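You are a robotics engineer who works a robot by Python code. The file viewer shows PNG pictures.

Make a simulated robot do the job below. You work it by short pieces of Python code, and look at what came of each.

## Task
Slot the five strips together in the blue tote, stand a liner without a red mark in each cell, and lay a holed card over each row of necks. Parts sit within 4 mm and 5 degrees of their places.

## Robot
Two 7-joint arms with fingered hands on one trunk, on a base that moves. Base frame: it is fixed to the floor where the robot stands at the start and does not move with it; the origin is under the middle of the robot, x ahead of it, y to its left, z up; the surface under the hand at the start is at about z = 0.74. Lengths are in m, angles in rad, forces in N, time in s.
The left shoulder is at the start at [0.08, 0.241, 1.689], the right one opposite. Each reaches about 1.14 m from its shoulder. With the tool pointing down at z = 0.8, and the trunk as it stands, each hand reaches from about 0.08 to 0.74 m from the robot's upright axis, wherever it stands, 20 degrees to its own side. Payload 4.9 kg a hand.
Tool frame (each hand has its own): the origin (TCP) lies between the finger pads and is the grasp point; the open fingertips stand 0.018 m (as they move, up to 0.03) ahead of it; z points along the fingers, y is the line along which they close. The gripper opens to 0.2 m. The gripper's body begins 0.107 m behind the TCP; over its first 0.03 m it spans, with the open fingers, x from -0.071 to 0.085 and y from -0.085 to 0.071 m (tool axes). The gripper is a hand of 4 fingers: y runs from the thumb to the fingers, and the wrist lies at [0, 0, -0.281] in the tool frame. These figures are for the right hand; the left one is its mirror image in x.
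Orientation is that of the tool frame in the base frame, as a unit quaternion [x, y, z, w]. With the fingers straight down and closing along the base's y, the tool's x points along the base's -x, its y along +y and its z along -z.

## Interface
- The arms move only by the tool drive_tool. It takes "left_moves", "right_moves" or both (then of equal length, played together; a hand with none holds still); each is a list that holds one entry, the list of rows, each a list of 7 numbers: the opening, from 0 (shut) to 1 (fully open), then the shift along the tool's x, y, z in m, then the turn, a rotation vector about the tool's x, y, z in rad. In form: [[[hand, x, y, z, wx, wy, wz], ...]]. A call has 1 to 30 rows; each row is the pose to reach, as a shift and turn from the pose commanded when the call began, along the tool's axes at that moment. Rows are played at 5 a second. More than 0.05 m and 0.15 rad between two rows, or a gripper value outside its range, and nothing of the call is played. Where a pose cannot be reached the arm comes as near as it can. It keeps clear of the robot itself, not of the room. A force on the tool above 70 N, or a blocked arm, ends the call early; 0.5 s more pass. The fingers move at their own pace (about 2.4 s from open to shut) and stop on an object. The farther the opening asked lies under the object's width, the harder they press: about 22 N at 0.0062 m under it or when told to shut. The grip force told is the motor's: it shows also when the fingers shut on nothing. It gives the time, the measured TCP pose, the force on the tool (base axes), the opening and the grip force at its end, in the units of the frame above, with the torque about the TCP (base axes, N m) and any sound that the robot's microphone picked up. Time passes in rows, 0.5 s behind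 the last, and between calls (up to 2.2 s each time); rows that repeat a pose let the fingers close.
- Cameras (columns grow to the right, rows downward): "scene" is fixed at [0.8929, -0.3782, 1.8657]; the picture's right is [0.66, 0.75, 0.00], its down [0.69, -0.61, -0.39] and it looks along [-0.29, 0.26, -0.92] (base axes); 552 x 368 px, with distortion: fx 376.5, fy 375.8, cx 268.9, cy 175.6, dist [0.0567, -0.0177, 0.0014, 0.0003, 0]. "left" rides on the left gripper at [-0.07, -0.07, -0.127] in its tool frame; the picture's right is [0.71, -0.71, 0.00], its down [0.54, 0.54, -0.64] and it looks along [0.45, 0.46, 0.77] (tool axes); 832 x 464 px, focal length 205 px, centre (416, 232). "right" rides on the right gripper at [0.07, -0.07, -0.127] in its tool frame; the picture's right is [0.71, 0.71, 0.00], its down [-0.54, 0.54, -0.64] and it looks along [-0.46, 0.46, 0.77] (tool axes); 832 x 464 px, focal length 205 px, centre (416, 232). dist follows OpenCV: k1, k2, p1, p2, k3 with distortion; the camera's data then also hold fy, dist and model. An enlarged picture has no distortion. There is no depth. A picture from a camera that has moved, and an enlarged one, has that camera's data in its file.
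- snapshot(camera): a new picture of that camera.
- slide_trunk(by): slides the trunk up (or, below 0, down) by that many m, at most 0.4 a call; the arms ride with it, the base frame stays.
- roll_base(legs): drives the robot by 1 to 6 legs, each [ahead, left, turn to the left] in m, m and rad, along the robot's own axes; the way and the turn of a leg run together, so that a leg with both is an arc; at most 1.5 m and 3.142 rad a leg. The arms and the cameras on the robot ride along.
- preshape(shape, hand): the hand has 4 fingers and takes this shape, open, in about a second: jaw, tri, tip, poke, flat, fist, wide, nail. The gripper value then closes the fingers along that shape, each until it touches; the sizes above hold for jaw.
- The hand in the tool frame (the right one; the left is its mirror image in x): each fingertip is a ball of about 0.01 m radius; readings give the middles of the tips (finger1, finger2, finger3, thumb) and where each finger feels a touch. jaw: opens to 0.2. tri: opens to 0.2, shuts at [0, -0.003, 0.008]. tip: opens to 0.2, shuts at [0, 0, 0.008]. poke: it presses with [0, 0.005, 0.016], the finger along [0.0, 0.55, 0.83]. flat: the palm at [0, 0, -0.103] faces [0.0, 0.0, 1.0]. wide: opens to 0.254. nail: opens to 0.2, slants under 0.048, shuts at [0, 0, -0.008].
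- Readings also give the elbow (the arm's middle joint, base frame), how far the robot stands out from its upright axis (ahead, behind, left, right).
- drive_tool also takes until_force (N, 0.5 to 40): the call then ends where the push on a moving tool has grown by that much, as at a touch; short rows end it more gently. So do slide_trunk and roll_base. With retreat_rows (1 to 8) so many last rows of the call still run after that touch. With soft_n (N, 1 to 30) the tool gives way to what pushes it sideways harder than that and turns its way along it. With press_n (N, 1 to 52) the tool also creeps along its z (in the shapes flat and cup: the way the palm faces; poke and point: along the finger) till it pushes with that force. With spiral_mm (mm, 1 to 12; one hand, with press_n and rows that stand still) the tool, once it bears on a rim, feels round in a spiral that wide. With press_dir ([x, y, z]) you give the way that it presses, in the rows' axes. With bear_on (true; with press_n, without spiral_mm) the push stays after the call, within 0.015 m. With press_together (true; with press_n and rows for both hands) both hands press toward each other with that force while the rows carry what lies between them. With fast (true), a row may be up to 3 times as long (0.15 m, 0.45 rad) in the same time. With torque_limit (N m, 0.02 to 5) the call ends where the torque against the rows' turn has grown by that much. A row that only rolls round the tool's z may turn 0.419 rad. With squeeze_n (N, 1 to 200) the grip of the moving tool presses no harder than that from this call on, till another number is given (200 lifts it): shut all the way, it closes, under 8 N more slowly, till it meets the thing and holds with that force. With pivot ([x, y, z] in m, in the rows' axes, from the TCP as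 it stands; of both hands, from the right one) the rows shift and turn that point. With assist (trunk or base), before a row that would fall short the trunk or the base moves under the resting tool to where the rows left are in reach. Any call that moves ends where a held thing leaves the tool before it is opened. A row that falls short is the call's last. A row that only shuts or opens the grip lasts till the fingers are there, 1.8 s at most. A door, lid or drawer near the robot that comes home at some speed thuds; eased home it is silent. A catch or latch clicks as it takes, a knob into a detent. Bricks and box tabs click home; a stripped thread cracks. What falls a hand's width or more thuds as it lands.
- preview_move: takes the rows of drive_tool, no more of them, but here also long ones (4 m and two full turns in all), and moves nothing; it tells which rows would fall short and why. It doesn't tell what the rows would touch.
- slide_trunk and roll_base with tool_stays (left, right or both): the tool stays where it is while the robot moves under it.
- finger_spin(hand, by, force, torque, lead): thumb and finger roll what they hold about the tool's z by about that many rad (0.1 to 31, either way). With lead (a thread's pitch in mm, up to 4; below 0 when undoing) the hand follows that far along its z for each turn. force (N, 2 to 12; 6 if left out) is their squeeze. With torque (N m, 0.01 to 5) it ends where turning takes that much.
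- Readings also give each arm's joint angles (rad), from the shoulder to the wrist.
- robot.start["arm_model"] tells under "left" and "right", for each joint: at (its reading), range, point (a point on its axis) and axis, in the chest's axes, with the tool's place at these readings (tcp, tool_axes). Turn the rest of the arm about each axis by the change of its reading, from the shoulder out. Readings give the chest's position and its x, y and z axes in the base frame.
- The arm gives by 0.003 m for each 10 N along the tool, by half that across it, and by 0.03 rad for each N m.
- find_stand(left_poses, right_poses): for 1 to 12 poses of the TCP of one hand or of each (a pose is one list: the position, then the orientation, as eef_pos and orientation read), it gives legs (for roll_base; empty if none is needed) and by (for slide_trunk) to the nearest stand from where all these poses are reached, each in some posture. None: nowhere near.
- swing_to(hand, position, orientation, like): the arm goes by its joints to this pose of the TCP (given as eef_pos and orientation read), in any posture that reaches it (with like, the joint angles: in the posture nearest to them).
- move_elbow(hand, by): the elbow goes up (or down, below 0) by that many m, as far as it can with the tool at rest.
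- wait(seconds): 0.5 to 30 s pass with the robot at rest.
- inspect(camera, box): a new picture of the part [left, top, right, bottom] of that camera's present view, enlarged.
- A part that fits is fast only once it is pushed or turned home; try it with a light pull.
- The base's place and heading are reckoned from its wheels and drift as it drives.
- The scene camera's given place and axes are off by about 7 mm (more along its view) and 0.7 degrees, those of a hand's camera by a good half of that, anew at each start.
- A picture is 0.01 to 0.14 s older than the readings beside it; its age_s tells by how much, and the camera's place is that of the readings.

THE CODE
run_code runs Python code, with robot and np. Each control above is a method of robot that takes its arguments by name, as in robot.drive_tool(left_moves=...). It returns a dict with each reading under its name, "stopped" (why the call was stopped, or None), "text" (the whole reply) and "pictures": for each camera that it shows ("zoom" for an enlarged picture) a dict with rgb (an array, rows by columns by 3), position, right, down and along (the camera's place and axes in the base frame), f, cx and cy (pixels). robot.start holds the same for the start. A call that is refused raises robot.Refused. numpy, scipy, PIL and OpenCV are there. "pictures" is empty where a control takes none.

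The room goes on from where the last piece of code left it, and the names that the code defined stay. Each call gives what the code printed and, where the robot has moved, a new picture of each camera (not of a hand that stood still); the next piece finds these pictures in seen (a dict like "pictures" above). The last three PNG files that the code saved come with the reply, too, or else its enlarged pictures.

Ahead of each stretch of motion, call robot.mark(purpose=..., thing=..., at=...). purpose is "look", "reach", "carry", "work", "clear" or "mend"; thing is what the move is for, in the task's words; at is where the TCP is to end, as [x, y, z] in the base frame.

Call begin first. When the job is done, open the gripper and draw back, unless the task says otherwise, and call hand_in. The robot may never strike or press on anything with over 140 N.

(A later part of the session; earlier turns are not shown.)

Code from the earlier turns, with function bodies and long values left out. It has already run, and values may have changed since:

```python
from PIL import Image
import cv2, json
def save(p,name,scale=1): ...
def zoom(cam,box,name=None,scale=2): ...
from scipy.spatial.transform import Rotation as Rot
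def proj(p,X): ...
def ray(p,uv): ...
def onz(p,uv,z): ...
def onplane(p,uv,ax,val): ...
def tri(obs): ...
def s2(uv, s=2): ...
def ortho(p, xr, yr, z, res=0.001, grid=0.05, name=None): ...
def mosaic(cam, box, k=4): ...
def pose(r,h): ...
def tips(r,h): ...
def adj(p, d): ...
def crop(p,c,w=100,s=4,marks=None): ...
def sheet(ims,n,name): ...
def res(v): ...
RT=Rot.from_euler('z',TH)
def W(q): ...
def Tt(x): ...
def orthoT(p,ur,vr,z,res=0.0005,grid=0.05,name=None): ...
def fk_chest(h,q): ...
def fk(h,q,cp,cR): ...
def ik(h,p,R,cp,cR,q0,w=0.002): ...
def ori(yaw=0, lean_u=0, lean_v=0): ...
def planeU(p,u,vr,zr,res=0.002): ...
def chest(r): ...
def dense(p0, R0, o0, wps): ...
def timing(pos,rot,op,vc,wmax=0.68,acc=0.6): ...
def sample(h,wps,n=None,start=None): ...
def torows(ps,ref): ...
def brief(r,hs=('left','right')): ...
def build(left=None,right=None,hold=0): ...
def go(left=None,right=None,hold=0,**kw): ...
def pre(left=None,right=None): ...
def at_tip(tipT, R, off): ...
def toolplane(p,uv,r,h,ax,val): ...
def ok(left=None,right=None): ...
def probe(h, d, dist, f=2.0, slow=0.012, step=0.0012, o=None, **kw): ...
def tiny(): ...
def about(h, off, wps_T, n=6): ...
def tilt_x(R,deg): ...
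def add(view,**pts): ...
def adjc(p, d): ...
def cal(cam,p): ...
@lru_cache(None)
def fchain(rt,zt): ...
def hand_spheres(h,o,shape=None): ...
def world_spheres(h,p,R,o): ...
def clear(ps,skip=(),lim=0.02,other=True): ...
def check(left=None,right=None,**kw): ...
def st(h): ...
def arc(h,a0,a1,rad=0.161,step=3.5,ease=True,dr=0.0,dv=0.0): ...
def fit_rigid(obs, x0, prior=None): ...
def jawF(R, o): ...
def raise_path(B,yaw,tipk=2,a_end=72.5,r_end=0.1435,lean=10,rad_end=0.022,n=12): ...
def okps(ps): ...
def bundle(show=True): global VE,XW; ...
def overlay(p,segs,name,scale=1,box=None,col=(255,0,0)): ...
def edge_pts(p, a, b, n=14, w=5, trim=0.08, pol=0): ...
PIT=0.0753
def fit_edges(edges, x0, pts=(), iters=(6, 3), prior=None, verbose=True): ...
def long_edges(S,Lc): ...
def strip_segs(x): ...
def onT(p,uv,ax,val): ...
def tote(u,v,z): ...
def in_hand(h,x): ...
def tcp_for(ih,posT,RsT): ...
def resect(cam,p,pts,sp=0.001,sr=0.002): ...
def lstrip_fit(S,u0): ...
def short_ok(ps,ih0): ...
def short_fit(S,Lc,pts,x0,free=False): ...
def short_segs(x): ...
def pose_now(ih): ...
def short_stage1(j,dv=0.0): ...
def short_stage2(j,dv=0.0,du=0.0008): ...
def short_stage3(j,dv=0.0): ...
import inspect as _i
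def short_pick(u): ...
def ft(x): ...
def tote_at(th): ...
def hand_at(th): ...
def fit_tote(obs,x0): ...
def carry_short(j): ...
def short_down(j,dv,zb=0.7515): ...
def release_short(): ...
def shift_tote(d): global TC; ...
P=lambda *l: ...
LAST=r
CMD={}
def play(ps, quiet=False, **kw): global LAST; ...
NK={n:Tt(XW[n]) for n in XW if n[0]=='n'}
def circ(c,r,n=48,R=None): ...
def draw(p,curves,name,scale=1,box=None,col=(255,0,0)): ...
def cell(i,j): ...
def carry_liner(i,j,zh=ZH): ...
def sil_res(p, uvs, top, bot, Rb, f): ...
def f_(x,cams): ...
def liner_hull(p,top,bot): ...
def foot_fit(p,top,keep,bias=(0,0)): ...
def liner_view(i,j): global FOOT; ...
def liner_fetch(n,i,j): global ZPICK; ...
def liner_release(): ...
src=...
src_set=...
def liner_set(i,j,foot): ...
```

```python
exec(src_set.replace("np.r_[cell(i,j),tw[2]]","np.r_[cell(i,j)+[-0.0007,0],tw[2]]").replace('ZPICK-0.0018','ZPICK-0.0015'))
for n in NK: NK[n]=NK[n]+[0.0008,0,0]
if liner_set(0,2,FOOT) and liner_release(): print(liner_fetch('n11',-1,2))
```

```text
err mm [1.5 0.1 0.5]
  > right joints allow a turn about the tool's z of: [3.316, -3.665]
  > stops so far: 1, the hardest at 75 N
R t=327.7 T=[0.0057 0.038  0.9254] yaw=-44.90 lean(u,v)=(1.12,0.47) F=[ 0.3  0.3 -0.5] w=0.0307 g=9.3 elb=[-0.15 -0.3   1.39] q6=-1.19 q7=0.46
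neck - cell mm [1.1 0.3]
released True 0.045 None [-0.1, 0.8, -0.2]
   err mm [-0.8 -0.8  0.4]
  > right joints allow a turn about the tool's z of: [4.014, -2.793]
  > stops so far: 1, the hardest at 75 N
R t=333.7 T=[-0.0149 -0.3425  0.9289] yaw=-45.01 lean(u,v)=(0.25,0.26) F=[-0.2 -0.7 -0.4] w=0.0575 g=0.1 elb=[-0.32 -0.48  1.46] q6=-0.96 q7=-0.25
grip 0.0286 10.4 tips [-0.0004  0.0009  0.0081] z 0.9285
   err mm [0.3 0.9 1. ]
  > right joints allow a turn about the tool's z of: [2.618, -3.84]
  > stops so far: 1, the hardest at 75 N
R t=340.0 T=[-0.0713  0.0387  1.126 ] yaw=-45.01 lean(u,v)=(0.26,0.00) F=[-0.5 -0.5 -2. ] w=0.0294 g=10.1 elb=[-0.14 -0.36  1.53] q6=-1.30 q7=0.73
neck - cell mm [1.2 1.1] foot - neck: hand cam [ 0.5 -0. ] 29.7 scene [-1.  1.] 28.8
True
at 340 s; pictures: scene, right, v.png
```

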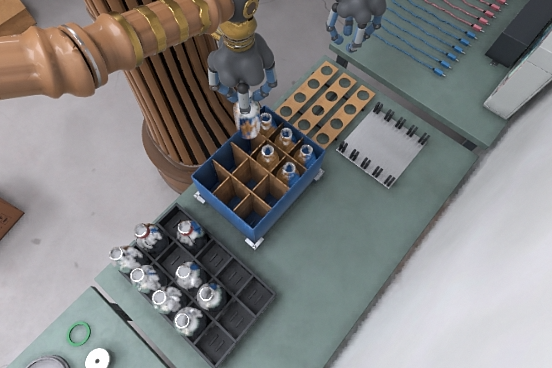

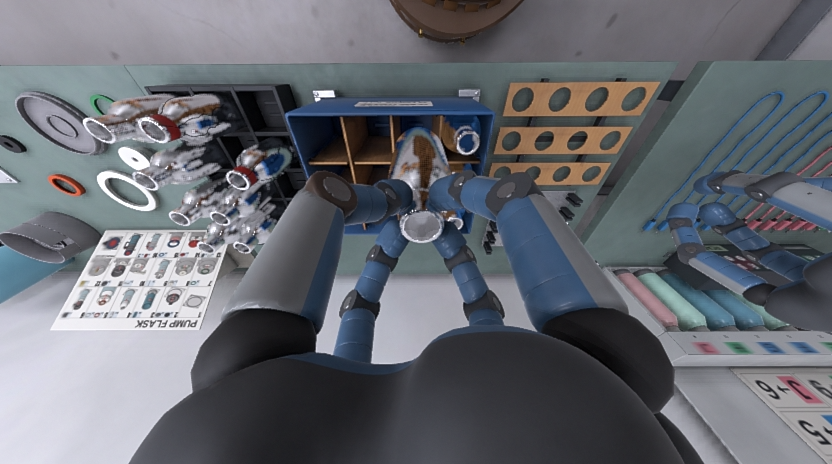

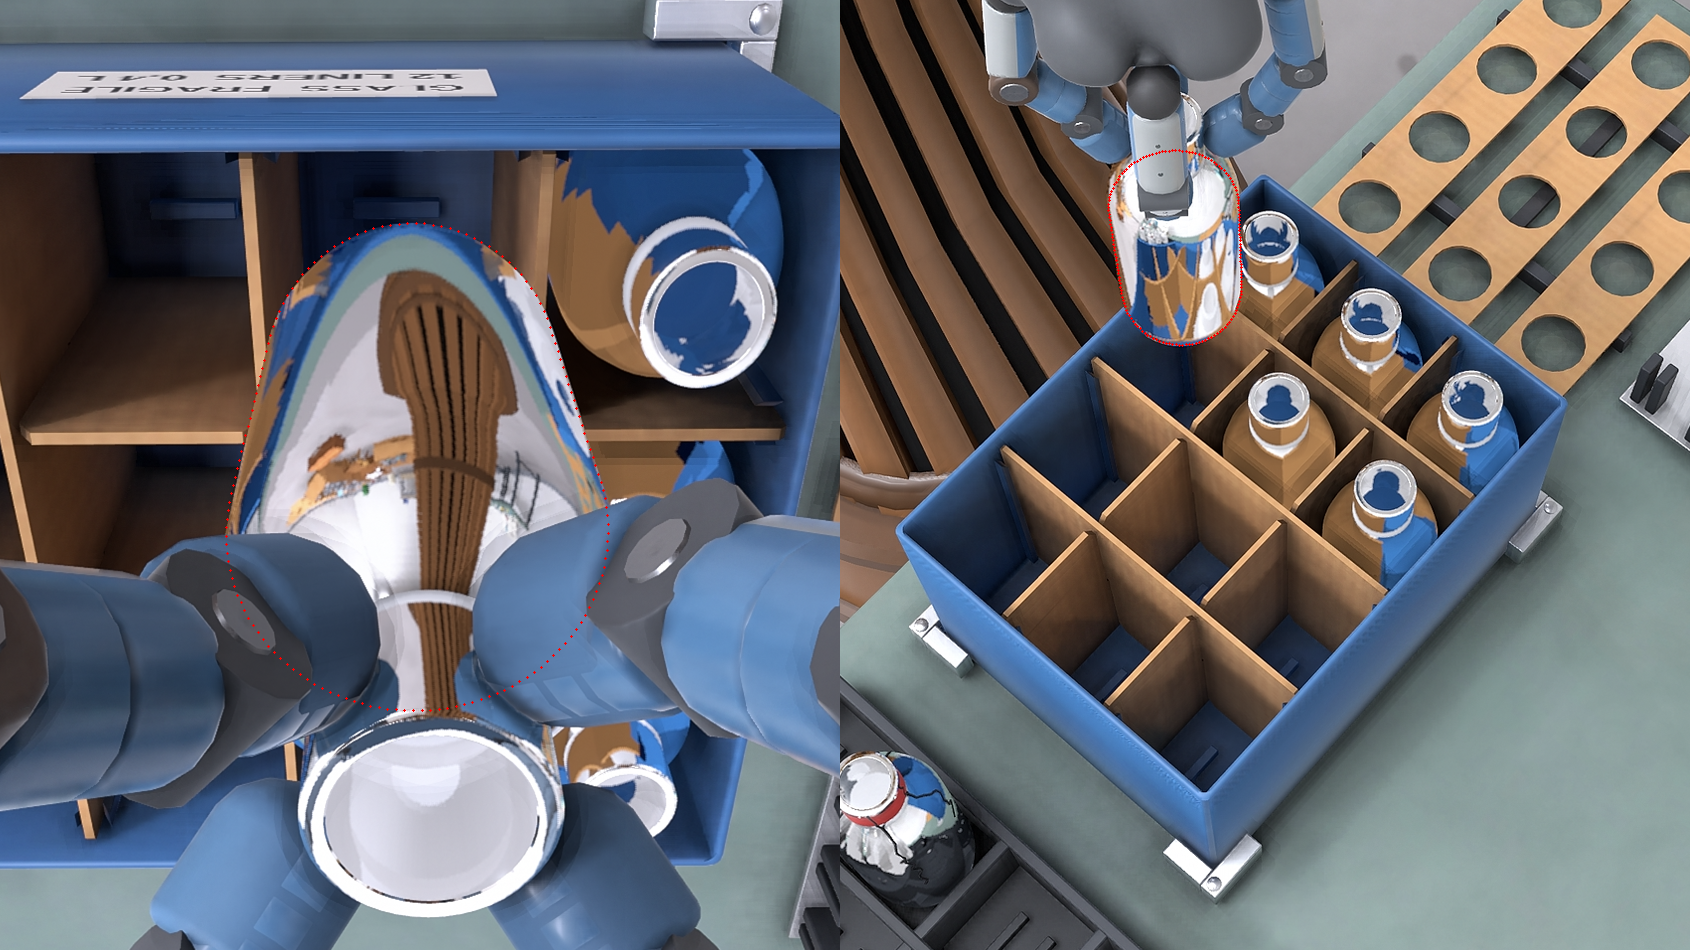

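```python
if liner_set(-1,2,FOOT) and liner_release(): print(liner_fetch('n31',1,1))
```

```text
err mm [ 0.8 -1.6  0.4]
  > right joints allow a turn about the tool's z of: [3.316, -4.014]
  > stops so far: 1, the hardest at 75 N
R t=343.0 T=[-0.0724  0.0361  0.9274] yaw=-45.01 lean(u,v)=(0.15,0.31) F=[-0.7 -1.  -0.4] w=0.0294 g=9.8 elb=[-0.14 -0.32  1.4 ] q6=-1.14 q7=0.69
neck - cell mm [ 0.1 -1.3]
released True 0.045 None [0.0, -0.3, -0.9]
   err mm [-1.  -0.8 -2. ]
  > right joints allow a turn about the tool's z of: [3.491, -2.443]
  > stops so far: 1, the hardest at 75 N
R t=347.9 T=[ 0.141  -0.3435  0.9265] yaw=-44.90 lean(u,v)=(-0.05,-0.36) F=[ 0.9 -0.1  0.2] w=0.0582 g=0.0 elb=[-0.2  -0.4   1.44] q6=-0.98 q7=-0.51
grip 0.0291 10.6 tips [ 0.0003 -0.0001  0.0085] z 0.9265
   err mm [-0.6  0.1 -1.1]
  > right joints allow a turn about the tool's z of: [2.618, -3.316]
  > stops so far: 1, the hardest at 75 N
R t=354.8 T=[ 0.0781 -0.038   1.1239] yaw=-44.90 lean(u,v)=(0.00,-0.26) F=[ 0.1 -0.1 -1.1] w=0.0295 g=10.0 elb=[-0.13 -0.35  1.59] q6=-1.12 q7=0.32
neck - cell mm [-0.6  0.1] foot - neck: hand cam [ 2.  -3.5] 26.9 scene [-2.5 -0. ] 29.9
True
at 355 s; pictures: scene, right, v.png
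```

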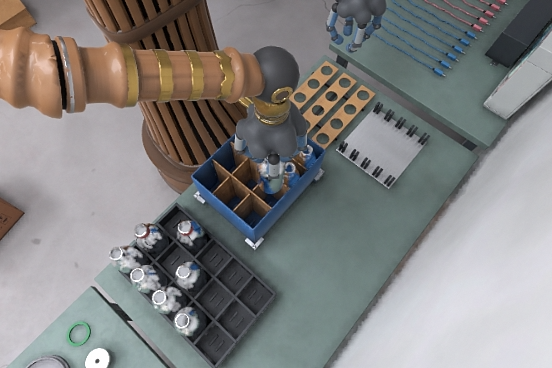

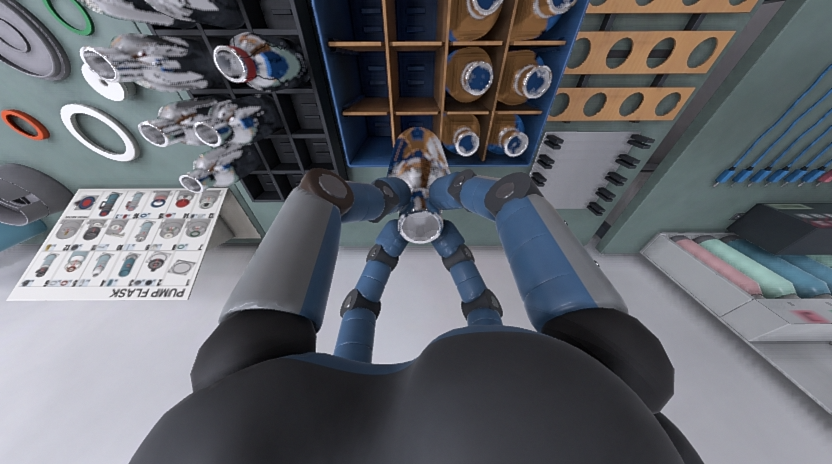

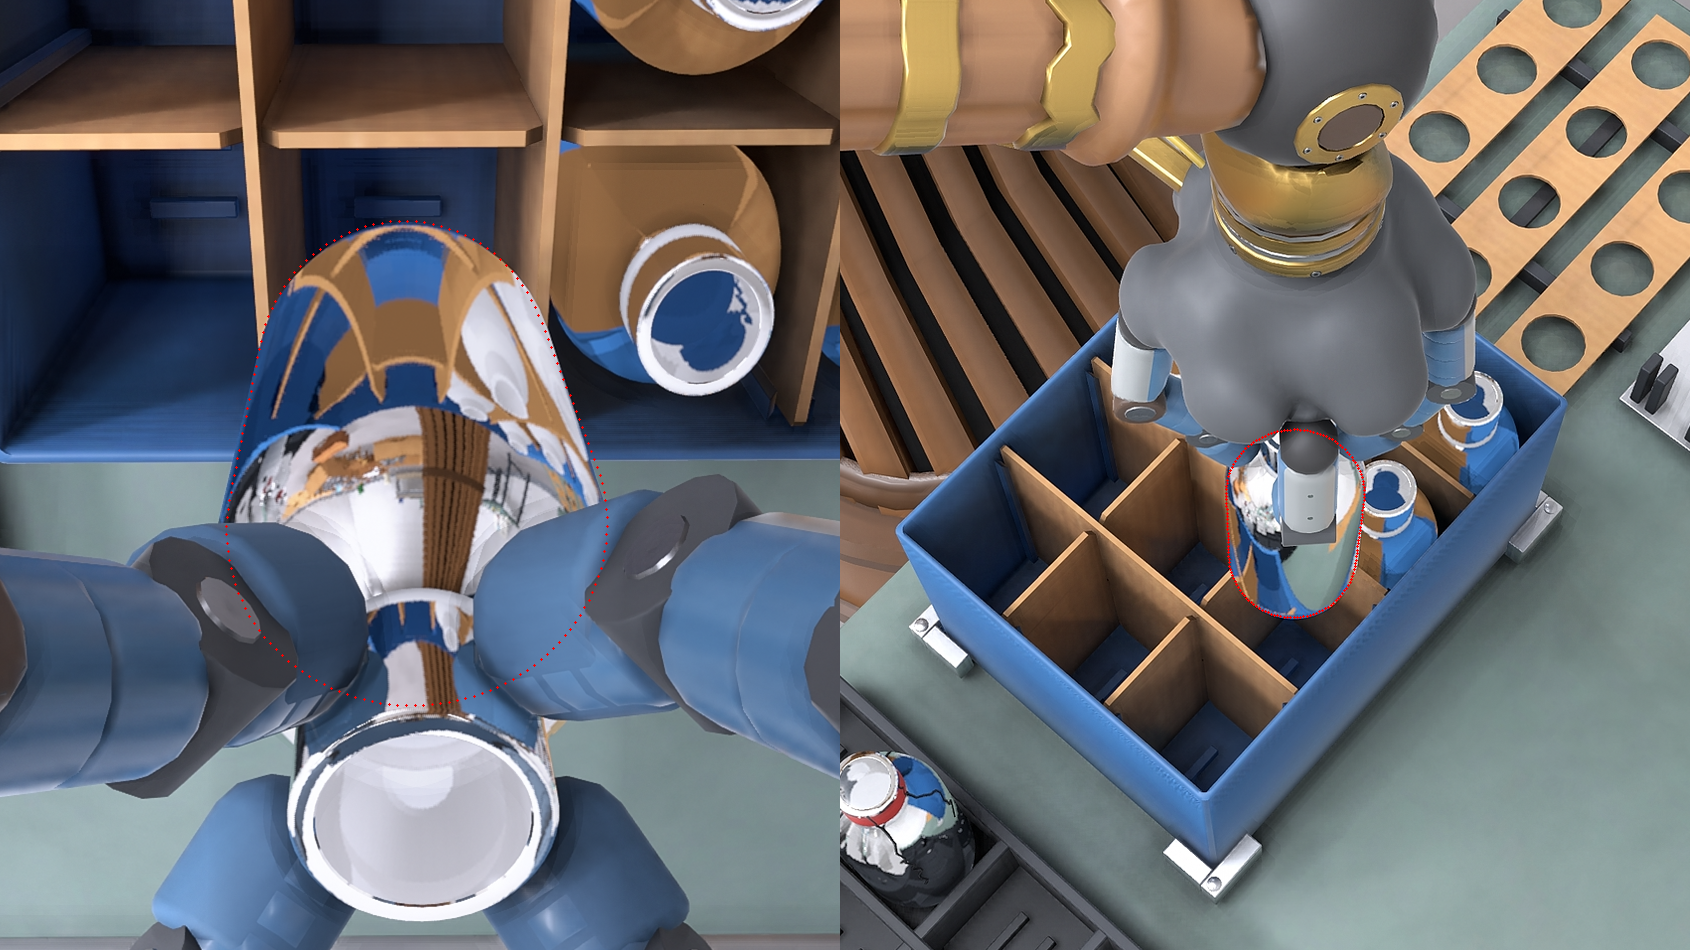

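```python
if liner_set(1,1,[0.0,-0.0007]) and liner_release(): print(liner_fetch('n21',0,1))
def necks_view(cells,name='s.png',box=[215,95,335,225]):
    S=mosaic('scene',box,6); Sc=cal('scene',S)
    draw(Sc,[circ(np.r_[cell(i,j),0.9295],0.017) for i,j in cells],name,scale=1.5)
necks_view([(i,j) for i in (-1,0,1) for j in (3,2)]+[(1,1)])
```

```text
err mm [-0.9 -1.5  2. ]
  > right joints allow a turn about the tool's z of: [3.491, -3.316]
  > stops so far: 1, the hardest at 75 N
R t=358.4 T=[ 0.0771 -0.0397  0.927 ] yaw=-44.90 lean(u,v)=(-0.10,-0.46) F=[-0.3 -0.1 -1.2] w=0.0291 g=10.1 elb=[-0.12 -0.31  1.45] q6=-0.95 q7=0.28
neck - cell mm [-1.5 -1.6]
released True 0.0458 None [-0.3, -0.4, -0.6]
   err mm [ 0.3  0.5 -3.1]
  > right joints allow a turn about the tool's z of: [3.84, -2.618]
  > stops so far: 1, the hardest at 75 N
R t=363.3 T=[ 0.0639 -0.3415  0.9254] yaw=-45.27 lean(u,v)=(0.10,-0.05) F=[0.1 0.3 0. ] w=0.0565 g=0.0 elb=[-0.25 -0.44  1.46] q6=-0.92 q7=-0.34
grip 0.0303 10.6 tips [0.0002 0.0001 0.0078] z 0.9268
   err mm [0.6 1.8 2. ]
  > right joints allow a turn about the tool's z of: [2.618, -3.491]
  > stops so far: 1, the hardest at 75 N
R t=369.5 T=[ 0.0039 -0.036   1.127 ] yaw=-45.27 lean(u,v)=(0.00,0.00) F=[ 0.5  0.  -0.6] w=0.0303 g=10.0 elb=[-0.15 -0.38  1.59] q6=-1.13 q7=0.48
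neck - cell mm [0.4 1.9] foot - neck: hand cam [ 1.  -1.5] 29.8 scene [-2.  1.] 29.7
True
at 370 s; pictures: scene, right, v.png, s.png
```

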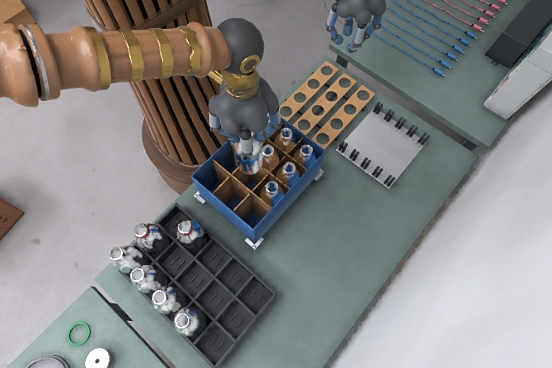

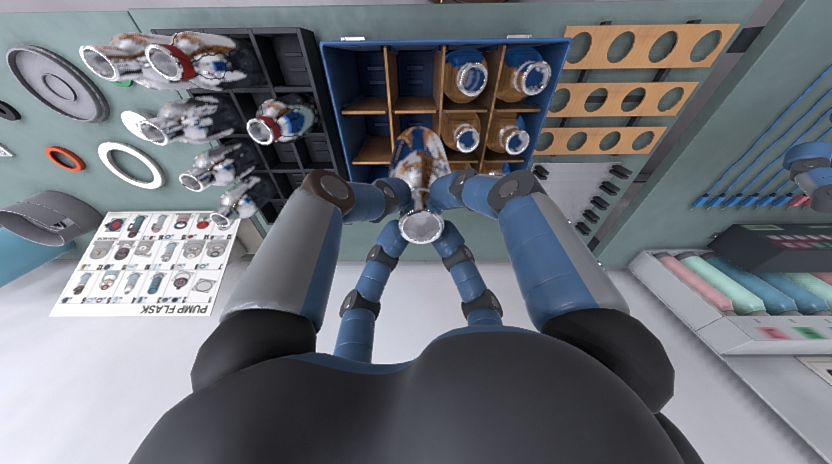

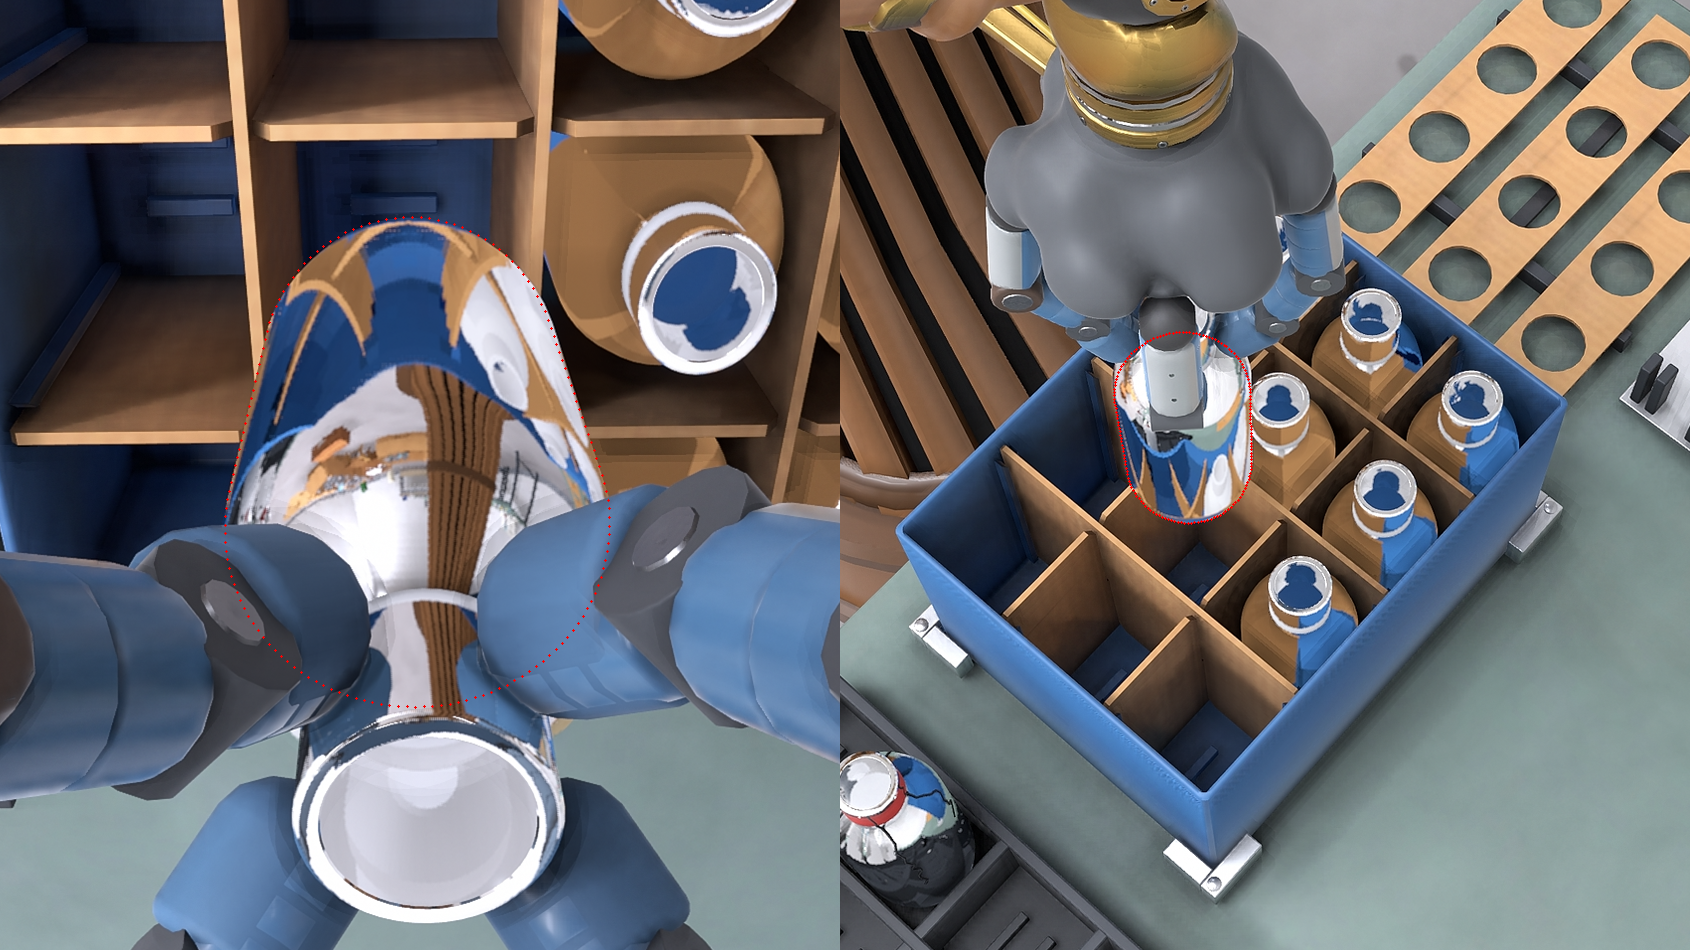

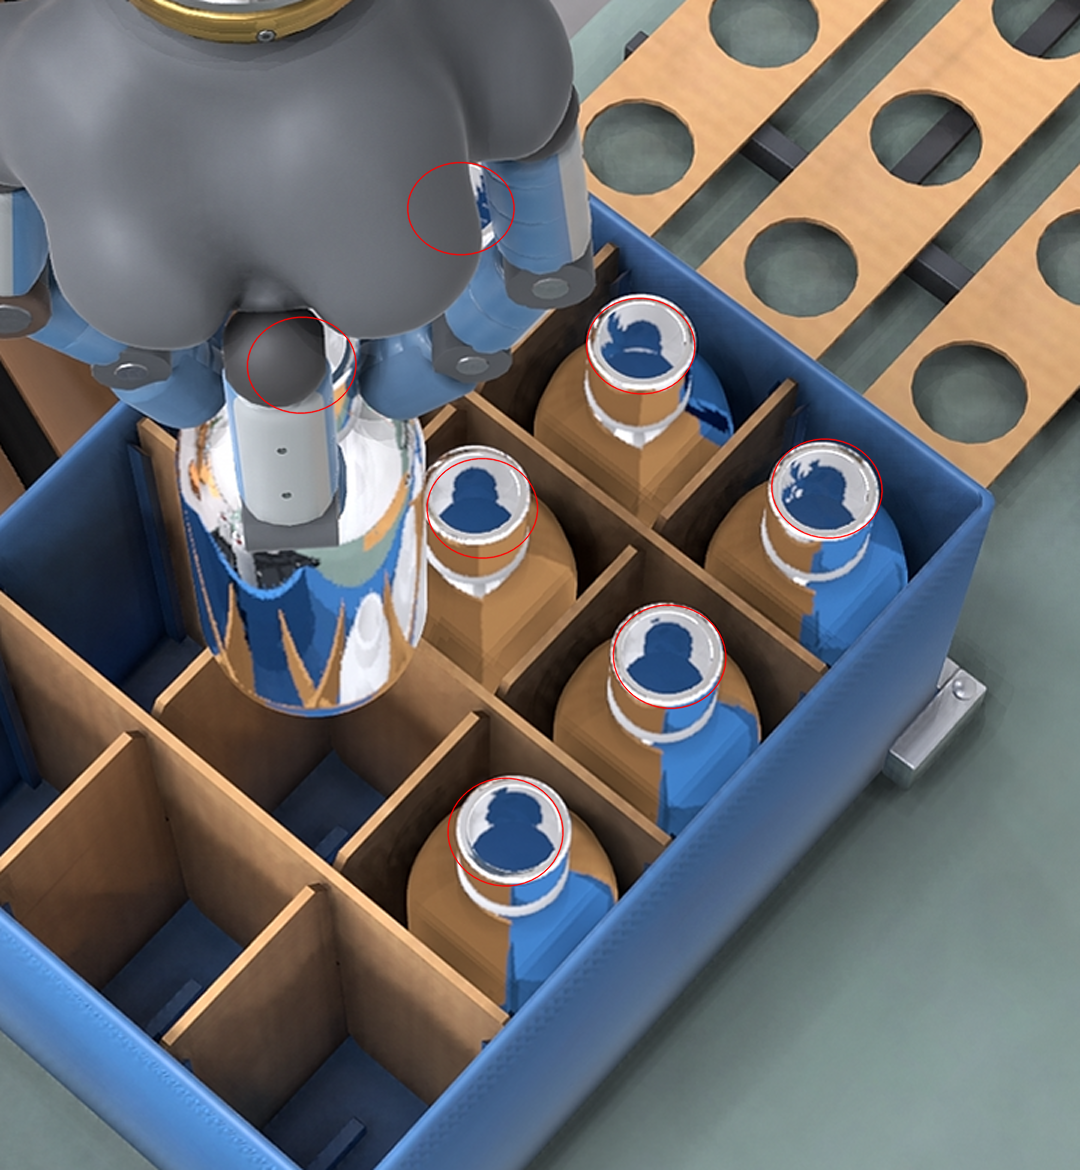

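```python
if liner_set(0,1,[-0.0005,0.0003]) and liner_release(): print(liner_fetch('n12',-1,1))
necks_view([(i,j) for i in (-1,0,1) for j in (3,2)]+[(1,1),(0,1)])
```

```text
err mm [-0.   0.3 -0.9]
  > right joints allow a turn about the tool's z of: [3.491, -3.665]
  > stops so far: 1, the hardest at 75 N
R t=372.5 T=[ 0.0028 -0.0375  0.9244] yaw=-45.27 lean(u,v)=(-0.21,0.36) F=[ 0.3 -0.2  0.9] w=0.0302 g=10.0 elb=[-0.15 -0.34  1.45] q6=-0.99 q7=0.47
neck - cell mm [-0.8  0.3]
released True 0.0453 None [0.7, 0.3, -0.2]
   err mm [ 1.3 -1.1  1.2]
  > right joints allow a turn about the tool's z of: [4.189, -2.443]
  > stops so far: 1, the hardest at 75 N
R t=377.7 T=[-0.0125 -0.4208  0.9297] yaw=-45.12 lean(u,v)=(-0.10,0.05) F=[-0.3  0.2 -0.5] w=0.0584 g=0.1 elb=[-0.33 -0.48  1.47] q6=-0.91 q7=-0.46
grip 0.0266 5.1 tips [-0.0005 -0.0004  0.0093] z 0.927
   err mm [-1.6 -0.3  0.3]
  > right joints allow a turn about the tool's z of: [2.793, -3.84]
  > stops so far: 1, the hardest at 75 N
R t=383.5 T=[-0.0736 -0.0377  1.1253] yaw=-45.12 lean(u,v)=(-0.05,0.15) F=[-0.1 -0.4 -1.3] w=0.0310 g=9.4 elb=[-0.18 -0.41  1.56] q6=-1.21 q7=0.62
neck - cell mm [-2.3 -2.1] foot - neck: hand cam [-1. -0.] 29.4 scene [-3.  6.] 28.7
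True
at 384 s; pictures: scene, right, v.png, s.png
```

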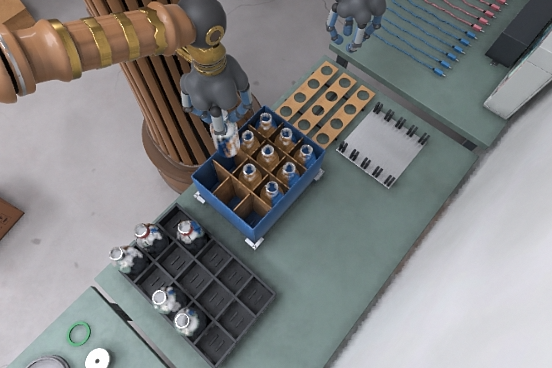

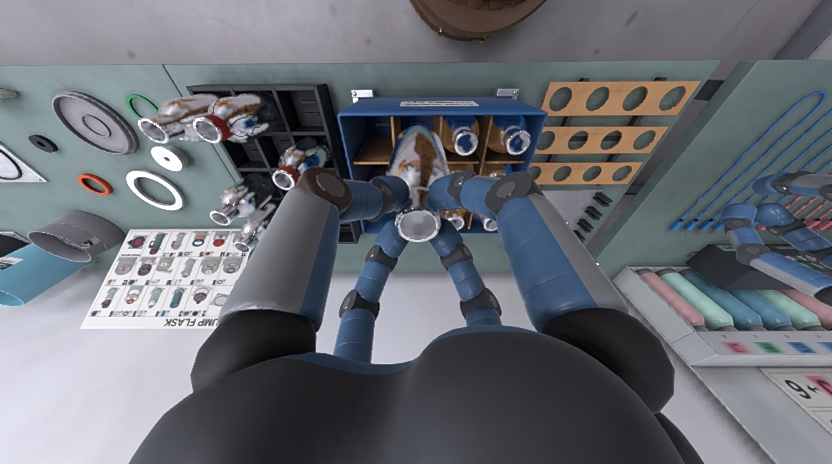

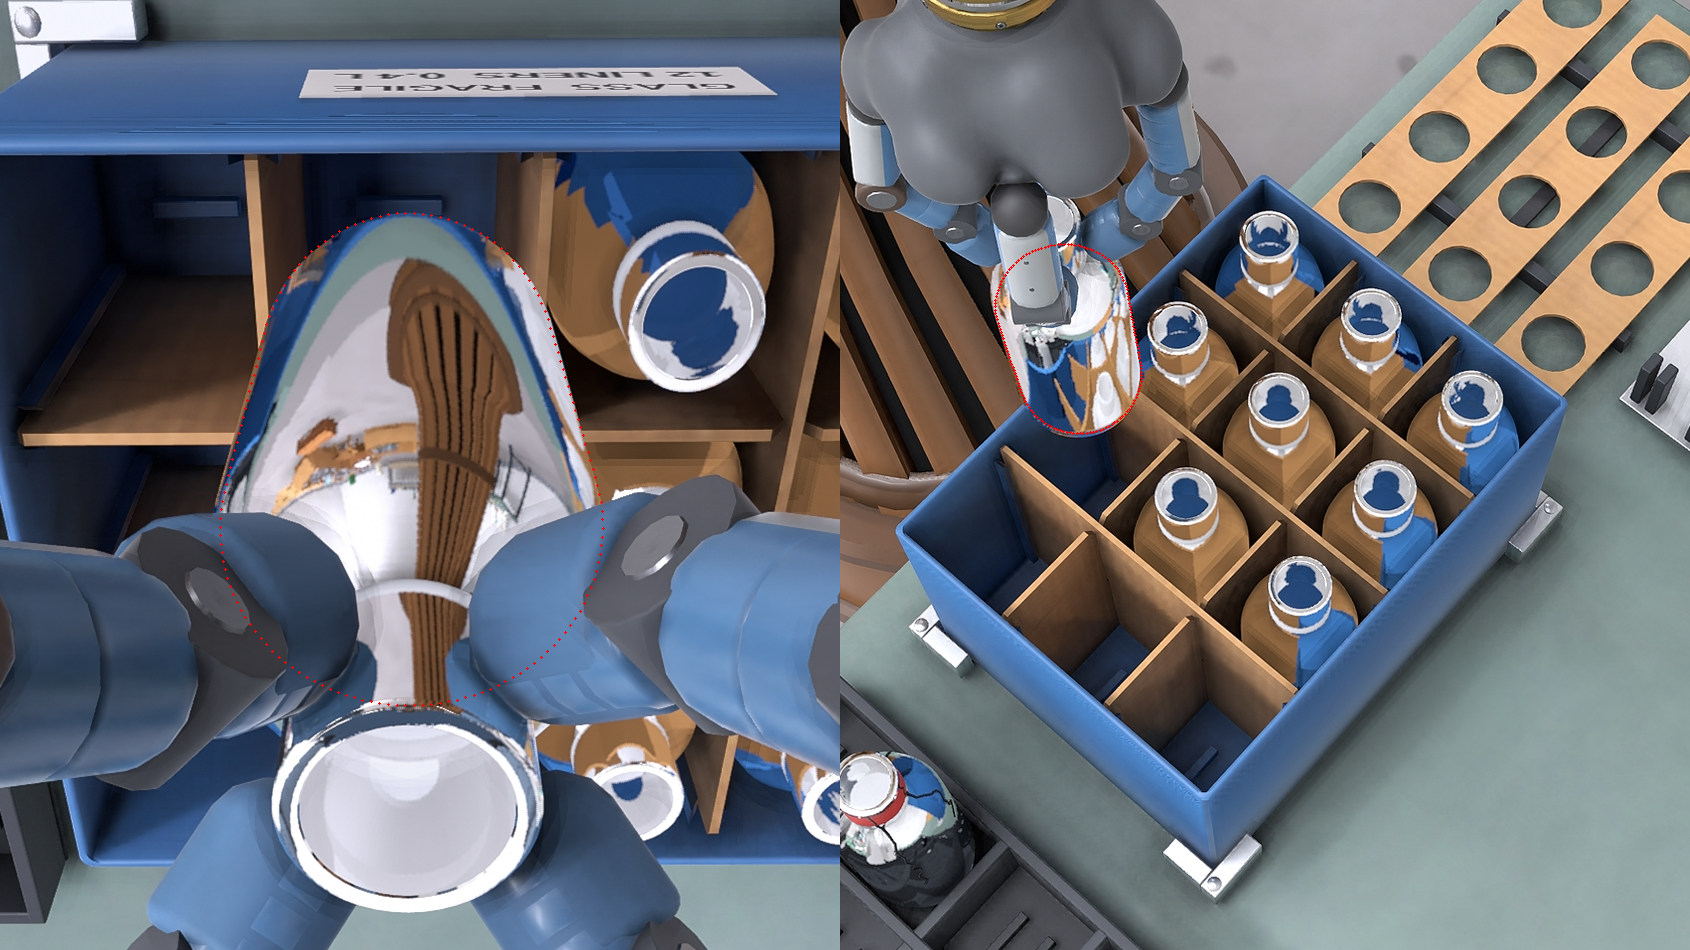

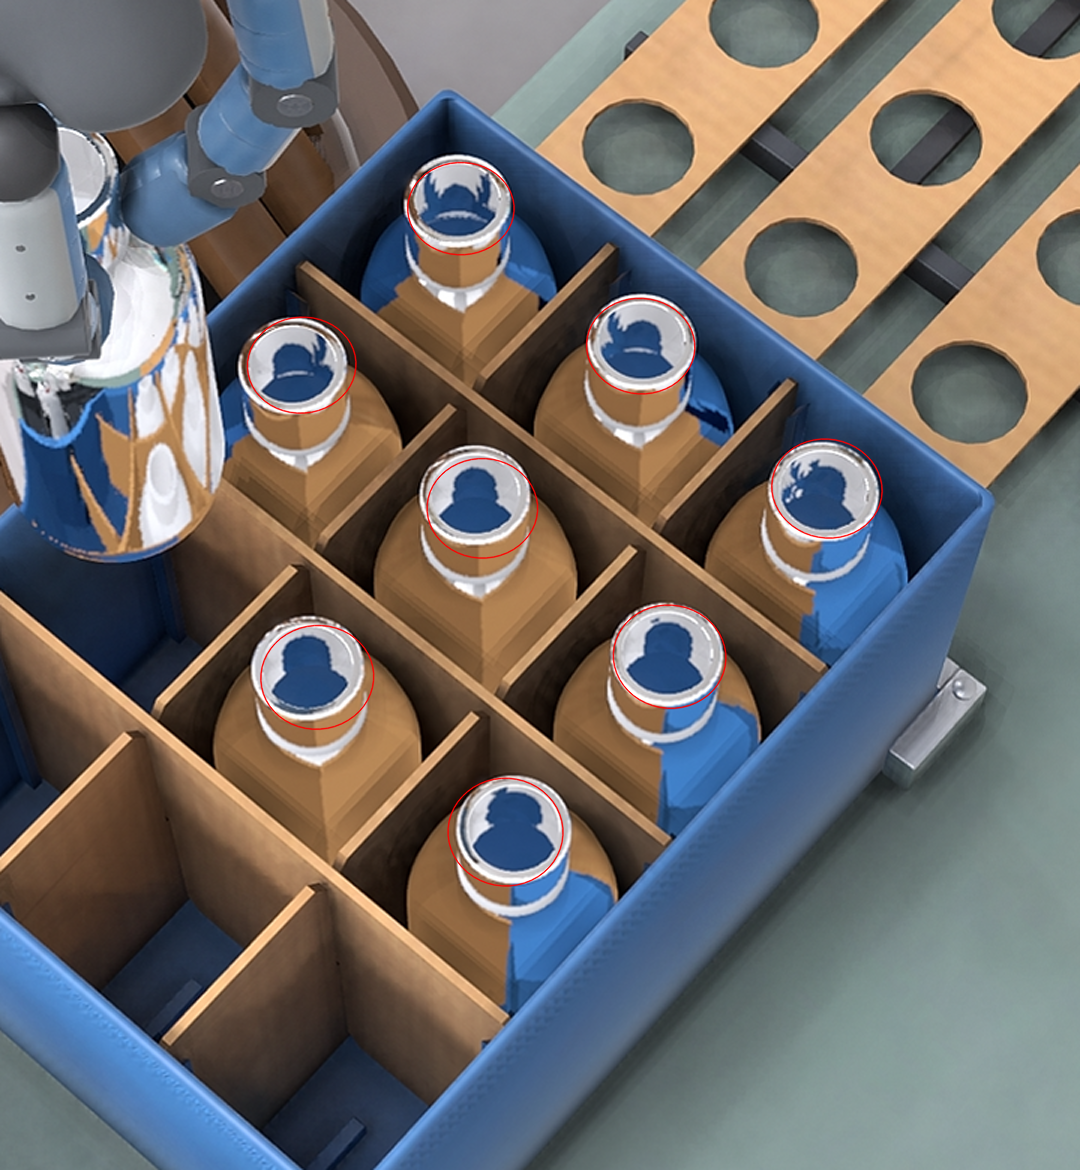

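```python
exec(src_set.replace('ZPICK-0.0018','ZPICK-0.002'))
if liner_set(-1,1,[-0.0023,0.004]) and liner_release(): print(liner_fetch('n32',1,0))
necks_view([(i,j) for i in (-1,0,1) for j in (3,2,1)],box=[205,95,335,225])
```

```text
err mm [0.5 1.6 1.5]
  > right joints allow a turn about the tool's z of: [3.491, -3.84]
  > stops so far: 1, the hardest at 75 N
R t=386.6 T=[-0.0709 -0.0338  0.9265] yaw=-45.13 lean(u,v)=(-0.88,1.58) F=[-0.5  1.   1.3] w=0.0301 g=10.2 elb=[-0.17 -0.37  1.43] q6=-1.08 q7=0.63
neck - cell mm [0.4 1.6]
released True 0.045 None [0.8, -0.1, 0.7]
   err mm [-2.7  0.5  0.1]
  > right joints allow a turn about the tool's z of: [3.84, -2.269]
  > stops so far: 1, the hardest at 75 N
R t=392.4 T=[ 0.1397 -0.4189  0.9286] yaw=-44.76 lean(u,v)=(-0.21,0.10) F=[-0.5 -0.3  0.8] w=0.0578 g=0.1 elb=[-0.21 -0.4   1.44] q6=-0.98 q7=-0.71
grip 0.0292 5.6 tips [ 0.0001 -0.001   0.0092] z 0.9291
   err mm [ 1.1  0.6 -0.4]
  > right joints allow a turn about the tool's z of: [2.793, -3.142]
  > stops so far: 1, the hardest at 75 N
R t=397.2 T=[ 0.0794 -0.1127  1.1246] yaw=-44.90 lean(u,v)=(0.05,0.10) F=[-0.5 -0.6 -1.3] w=0.0294 g=10.3 elb=[-0.17 -0.39  1.6 ] q6=-1.10 q7=0.19
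neck - cell mm [ 1.4 -0.5] foot - neck: hand cam [1.  2.5] 25.8 scene [-0.   4.5] 29.7
True
at 397 s; pictures: scene, right, v.png, s.png
```

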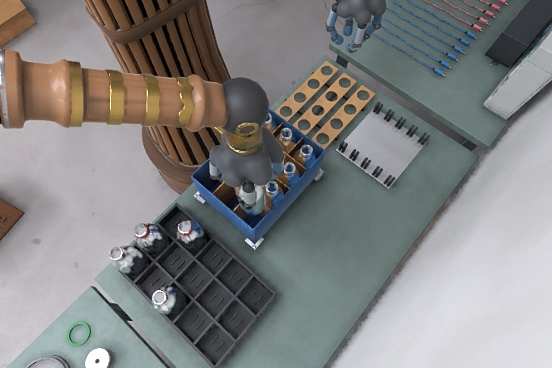

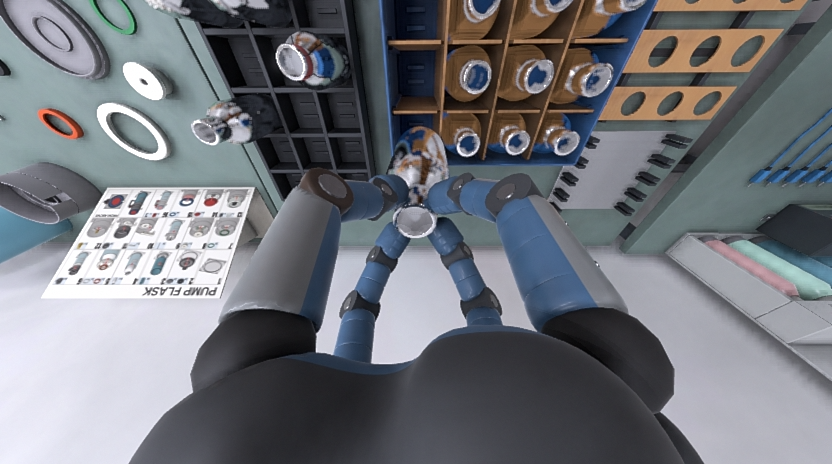

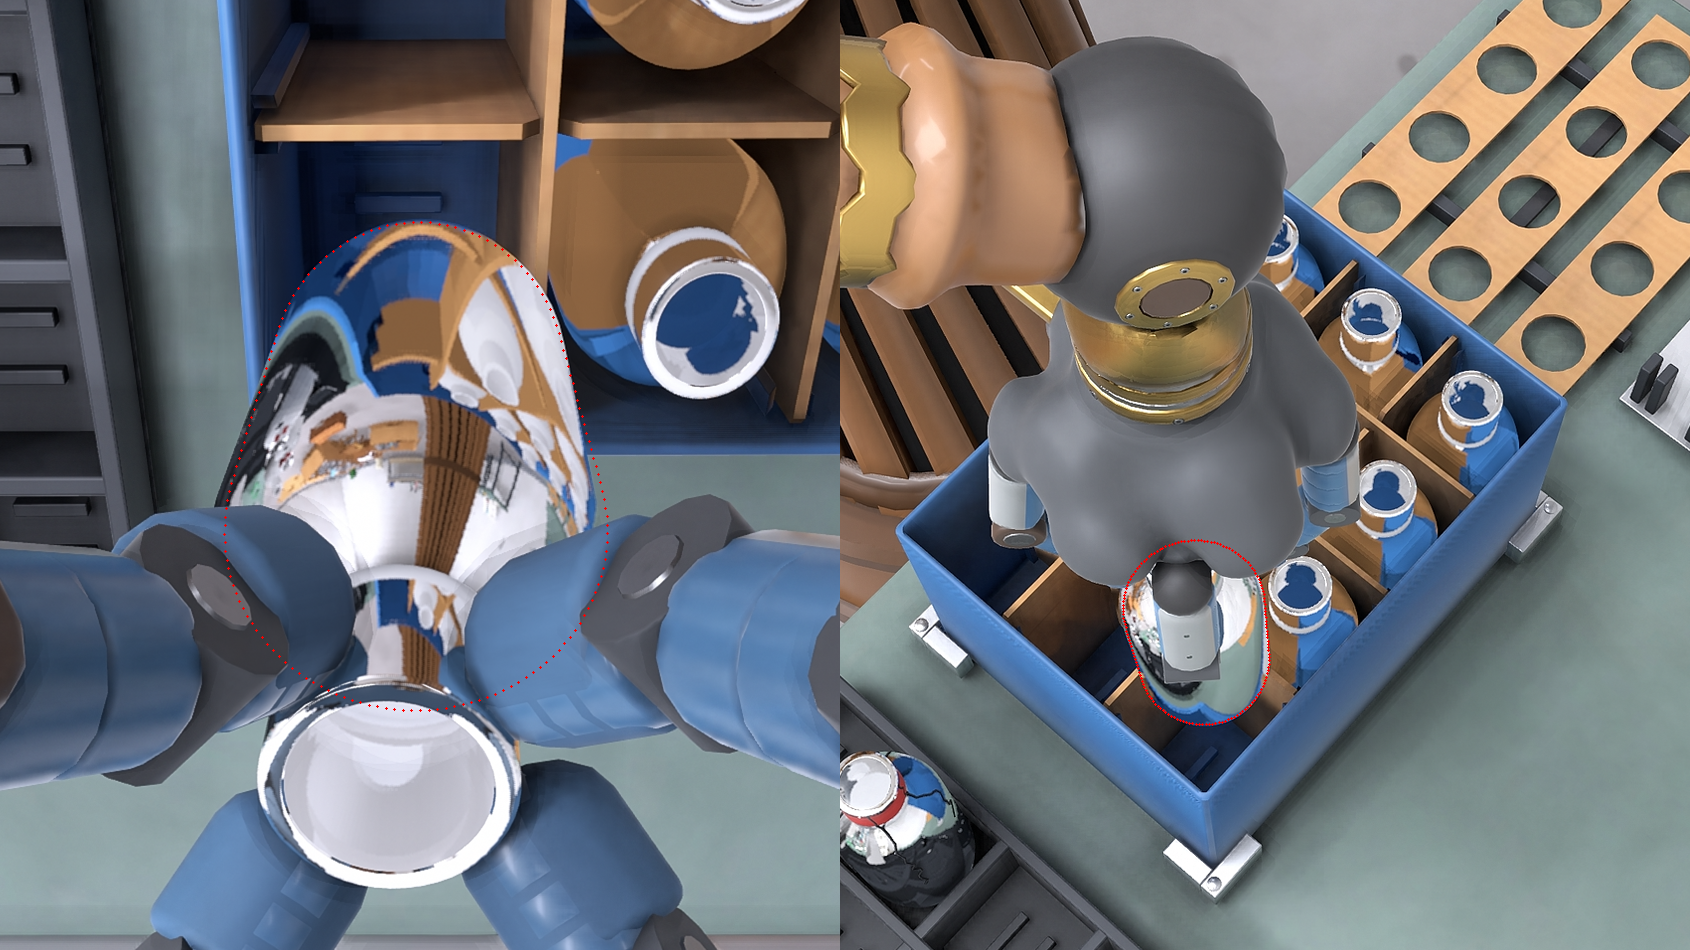

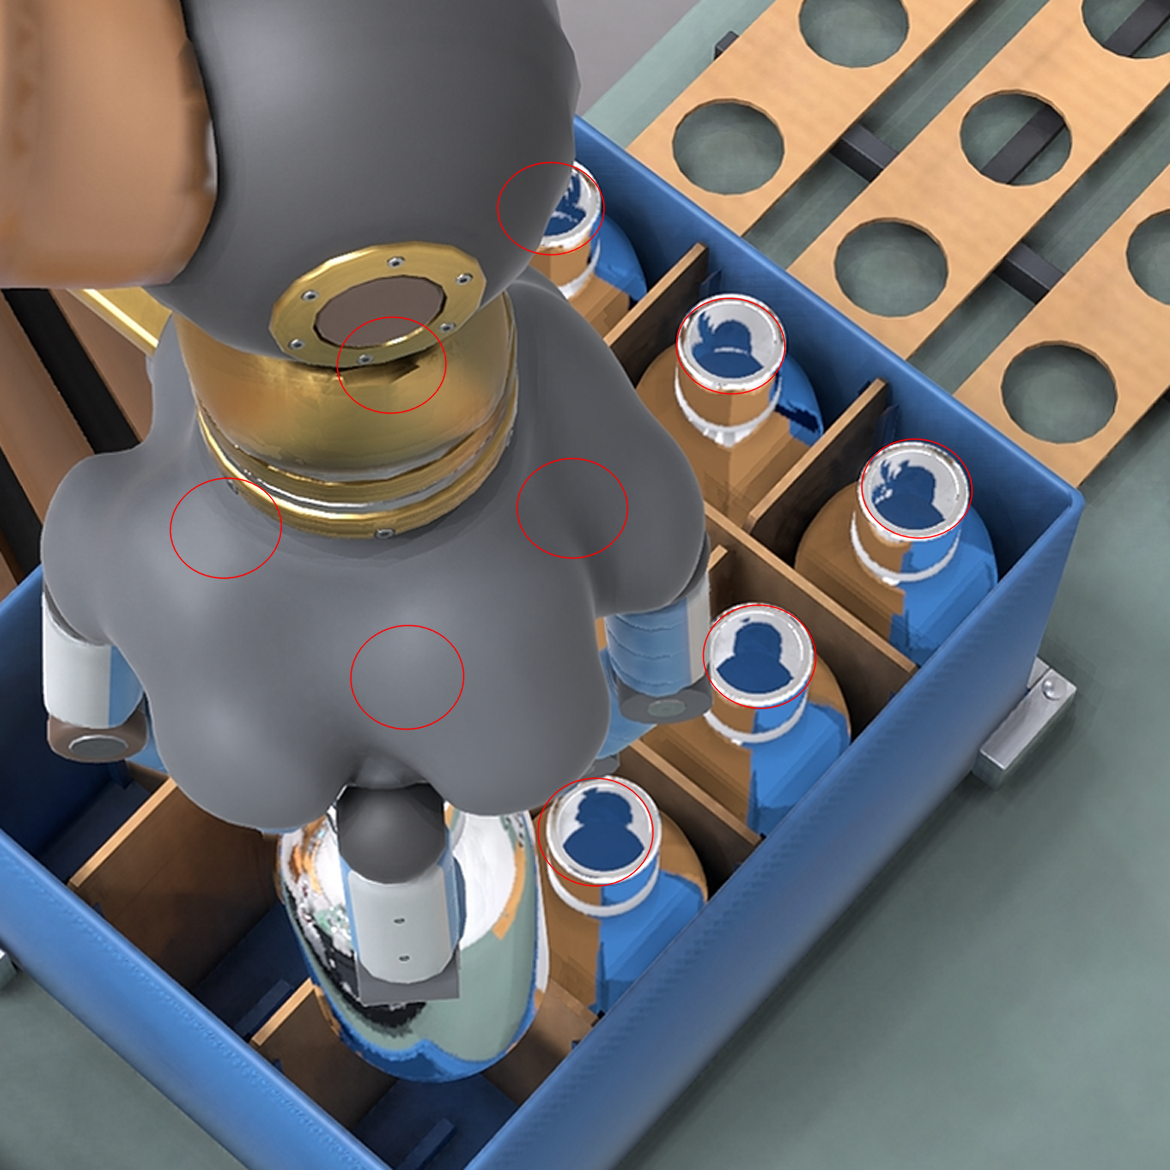

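```python
def neck(r=None):
    r=r or LAST; T_=np.array(r['right_fingertips']); p,R=pose(r,'right')
    return p+R.apply([(T_[0,0]+T_[2,0])/2,(T_[1,1]+T_[3,1])/2,T_[:,2].mean()])
def grid_fit(p,i,j):
    # where the picture shows the strips round this cell, against the model
    im=cv2.GaussianBlur(p['rgb'].astype(np.float32),(0,0),0.9); g=lambda q: cv2.remap(im,q[None,:,0].astype(np.float32),q[None,:,1].astype(np.float32),cv2.INTER_LINEAR)[0]
    u0,v0=i*PIT,(j-1.5)*PIT; out=[]
    def best(line,ax):
        sc=[]; D=np.arange(-0.005,0.00501,0.00025)
        for d in D:
            e=np.zeros(3); e[ax]=1; c=g(proj(p,W(line+e*d))); s_=0
            for sg in (-1,1): s_+=np.minimum(np.linalg.norm(g(proj(p,W(line+e*(d+sg*0.001))))-g(proj(p,W(line+e*(d+sg*0.0024)))),axis=1),60).mean()
            sc.append(s_)
        return D[np.argmax(sc)]
    dv=[best(np.array([tote(u,v0+s_*PIT/2,0.9055) for u in np.linspace(u0-0.03,u0-0.005,12)]),1) for s_ in (-1,1) if abs(v0+s_*PIT/2)<0.1]
    du=[best(np.array([tote(s_*PIT/2,v,0.9055) for v in np.linspace(v0-0.025,v0+0.025,12)]),0) for s_ in ([2*i-1] if i>=0 else [])]
    return du,dv
def liner_view(i,j):
    global FOOT
    Rm=mosaic('right',[350,90,490,250],6); Rc=cal('right',Rm); S=mosaic('scene',[180,70,350,260],5); Sc=cal('scene',S)
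    tp=Tt(neck()); c=cell(i,j)
    d1,s1,H1=foot_fit(Rc,tp,lambda P_:P_[:,1]<470,(0.0017,0.0012))
    y0=proj(Sc,W(tp-[0,0,0.11]))[0][1]
    d2,s2_,H2=foot_fit(Sc,tp,lambda P_:P_[:,1]>y0)
    du,dv=grid_fit(Rc,i,j)
    print('neck - cell mm',np.round((tp[:2]-c)*1000,1),'foot - neck: hand cam',d1*1000,round(s1,1),'scene',d2*1000,round(s2_,1),'grid seen off by',np.round(du,4),np.round(dv,4))
    FOOT=(d1+d2)/2 if np.linalg.norm(d1-d2)<0.004 else None
    A=Rc['rgb'].copy(); B_=Sc['rgb'].copy()
    for im,H in ((A,H1),(B_,H2)):
        for q in H: cv2.circle(im,(int(round(q[0])),int(round(q[1]))),1,(255,0,0),-1)
    Image.fromarray(np.hstack([A[:950],B_[:950]])).save('v.png')
print(LAST['right_fingertips'])
liner_view(1,0)
exec(src_set.replace('ZPICK-0.0018','ZPICK-0.0022').replace("tips(LAST,'right').mean(0)","neck()").replace("Tt(tips(r,'right')).mean(0)","Tt(neck(r))"))
```

```text
[[0.0212, 0.0016, 0.0062], [0.0009, 0.0206, 0.007], [-0.0257, 0.0014, 0.0079], [-0.0004, -0.0258, 0.0095]]
neck - cell mm [ 0.8 -2.8] foot - neck: hand cam [1.5 6. ] 30.0 scene [1. 7.] 29.8 grid seen off by [0.0028] [-0.0015]
at 397 s; pictures: v.png
```

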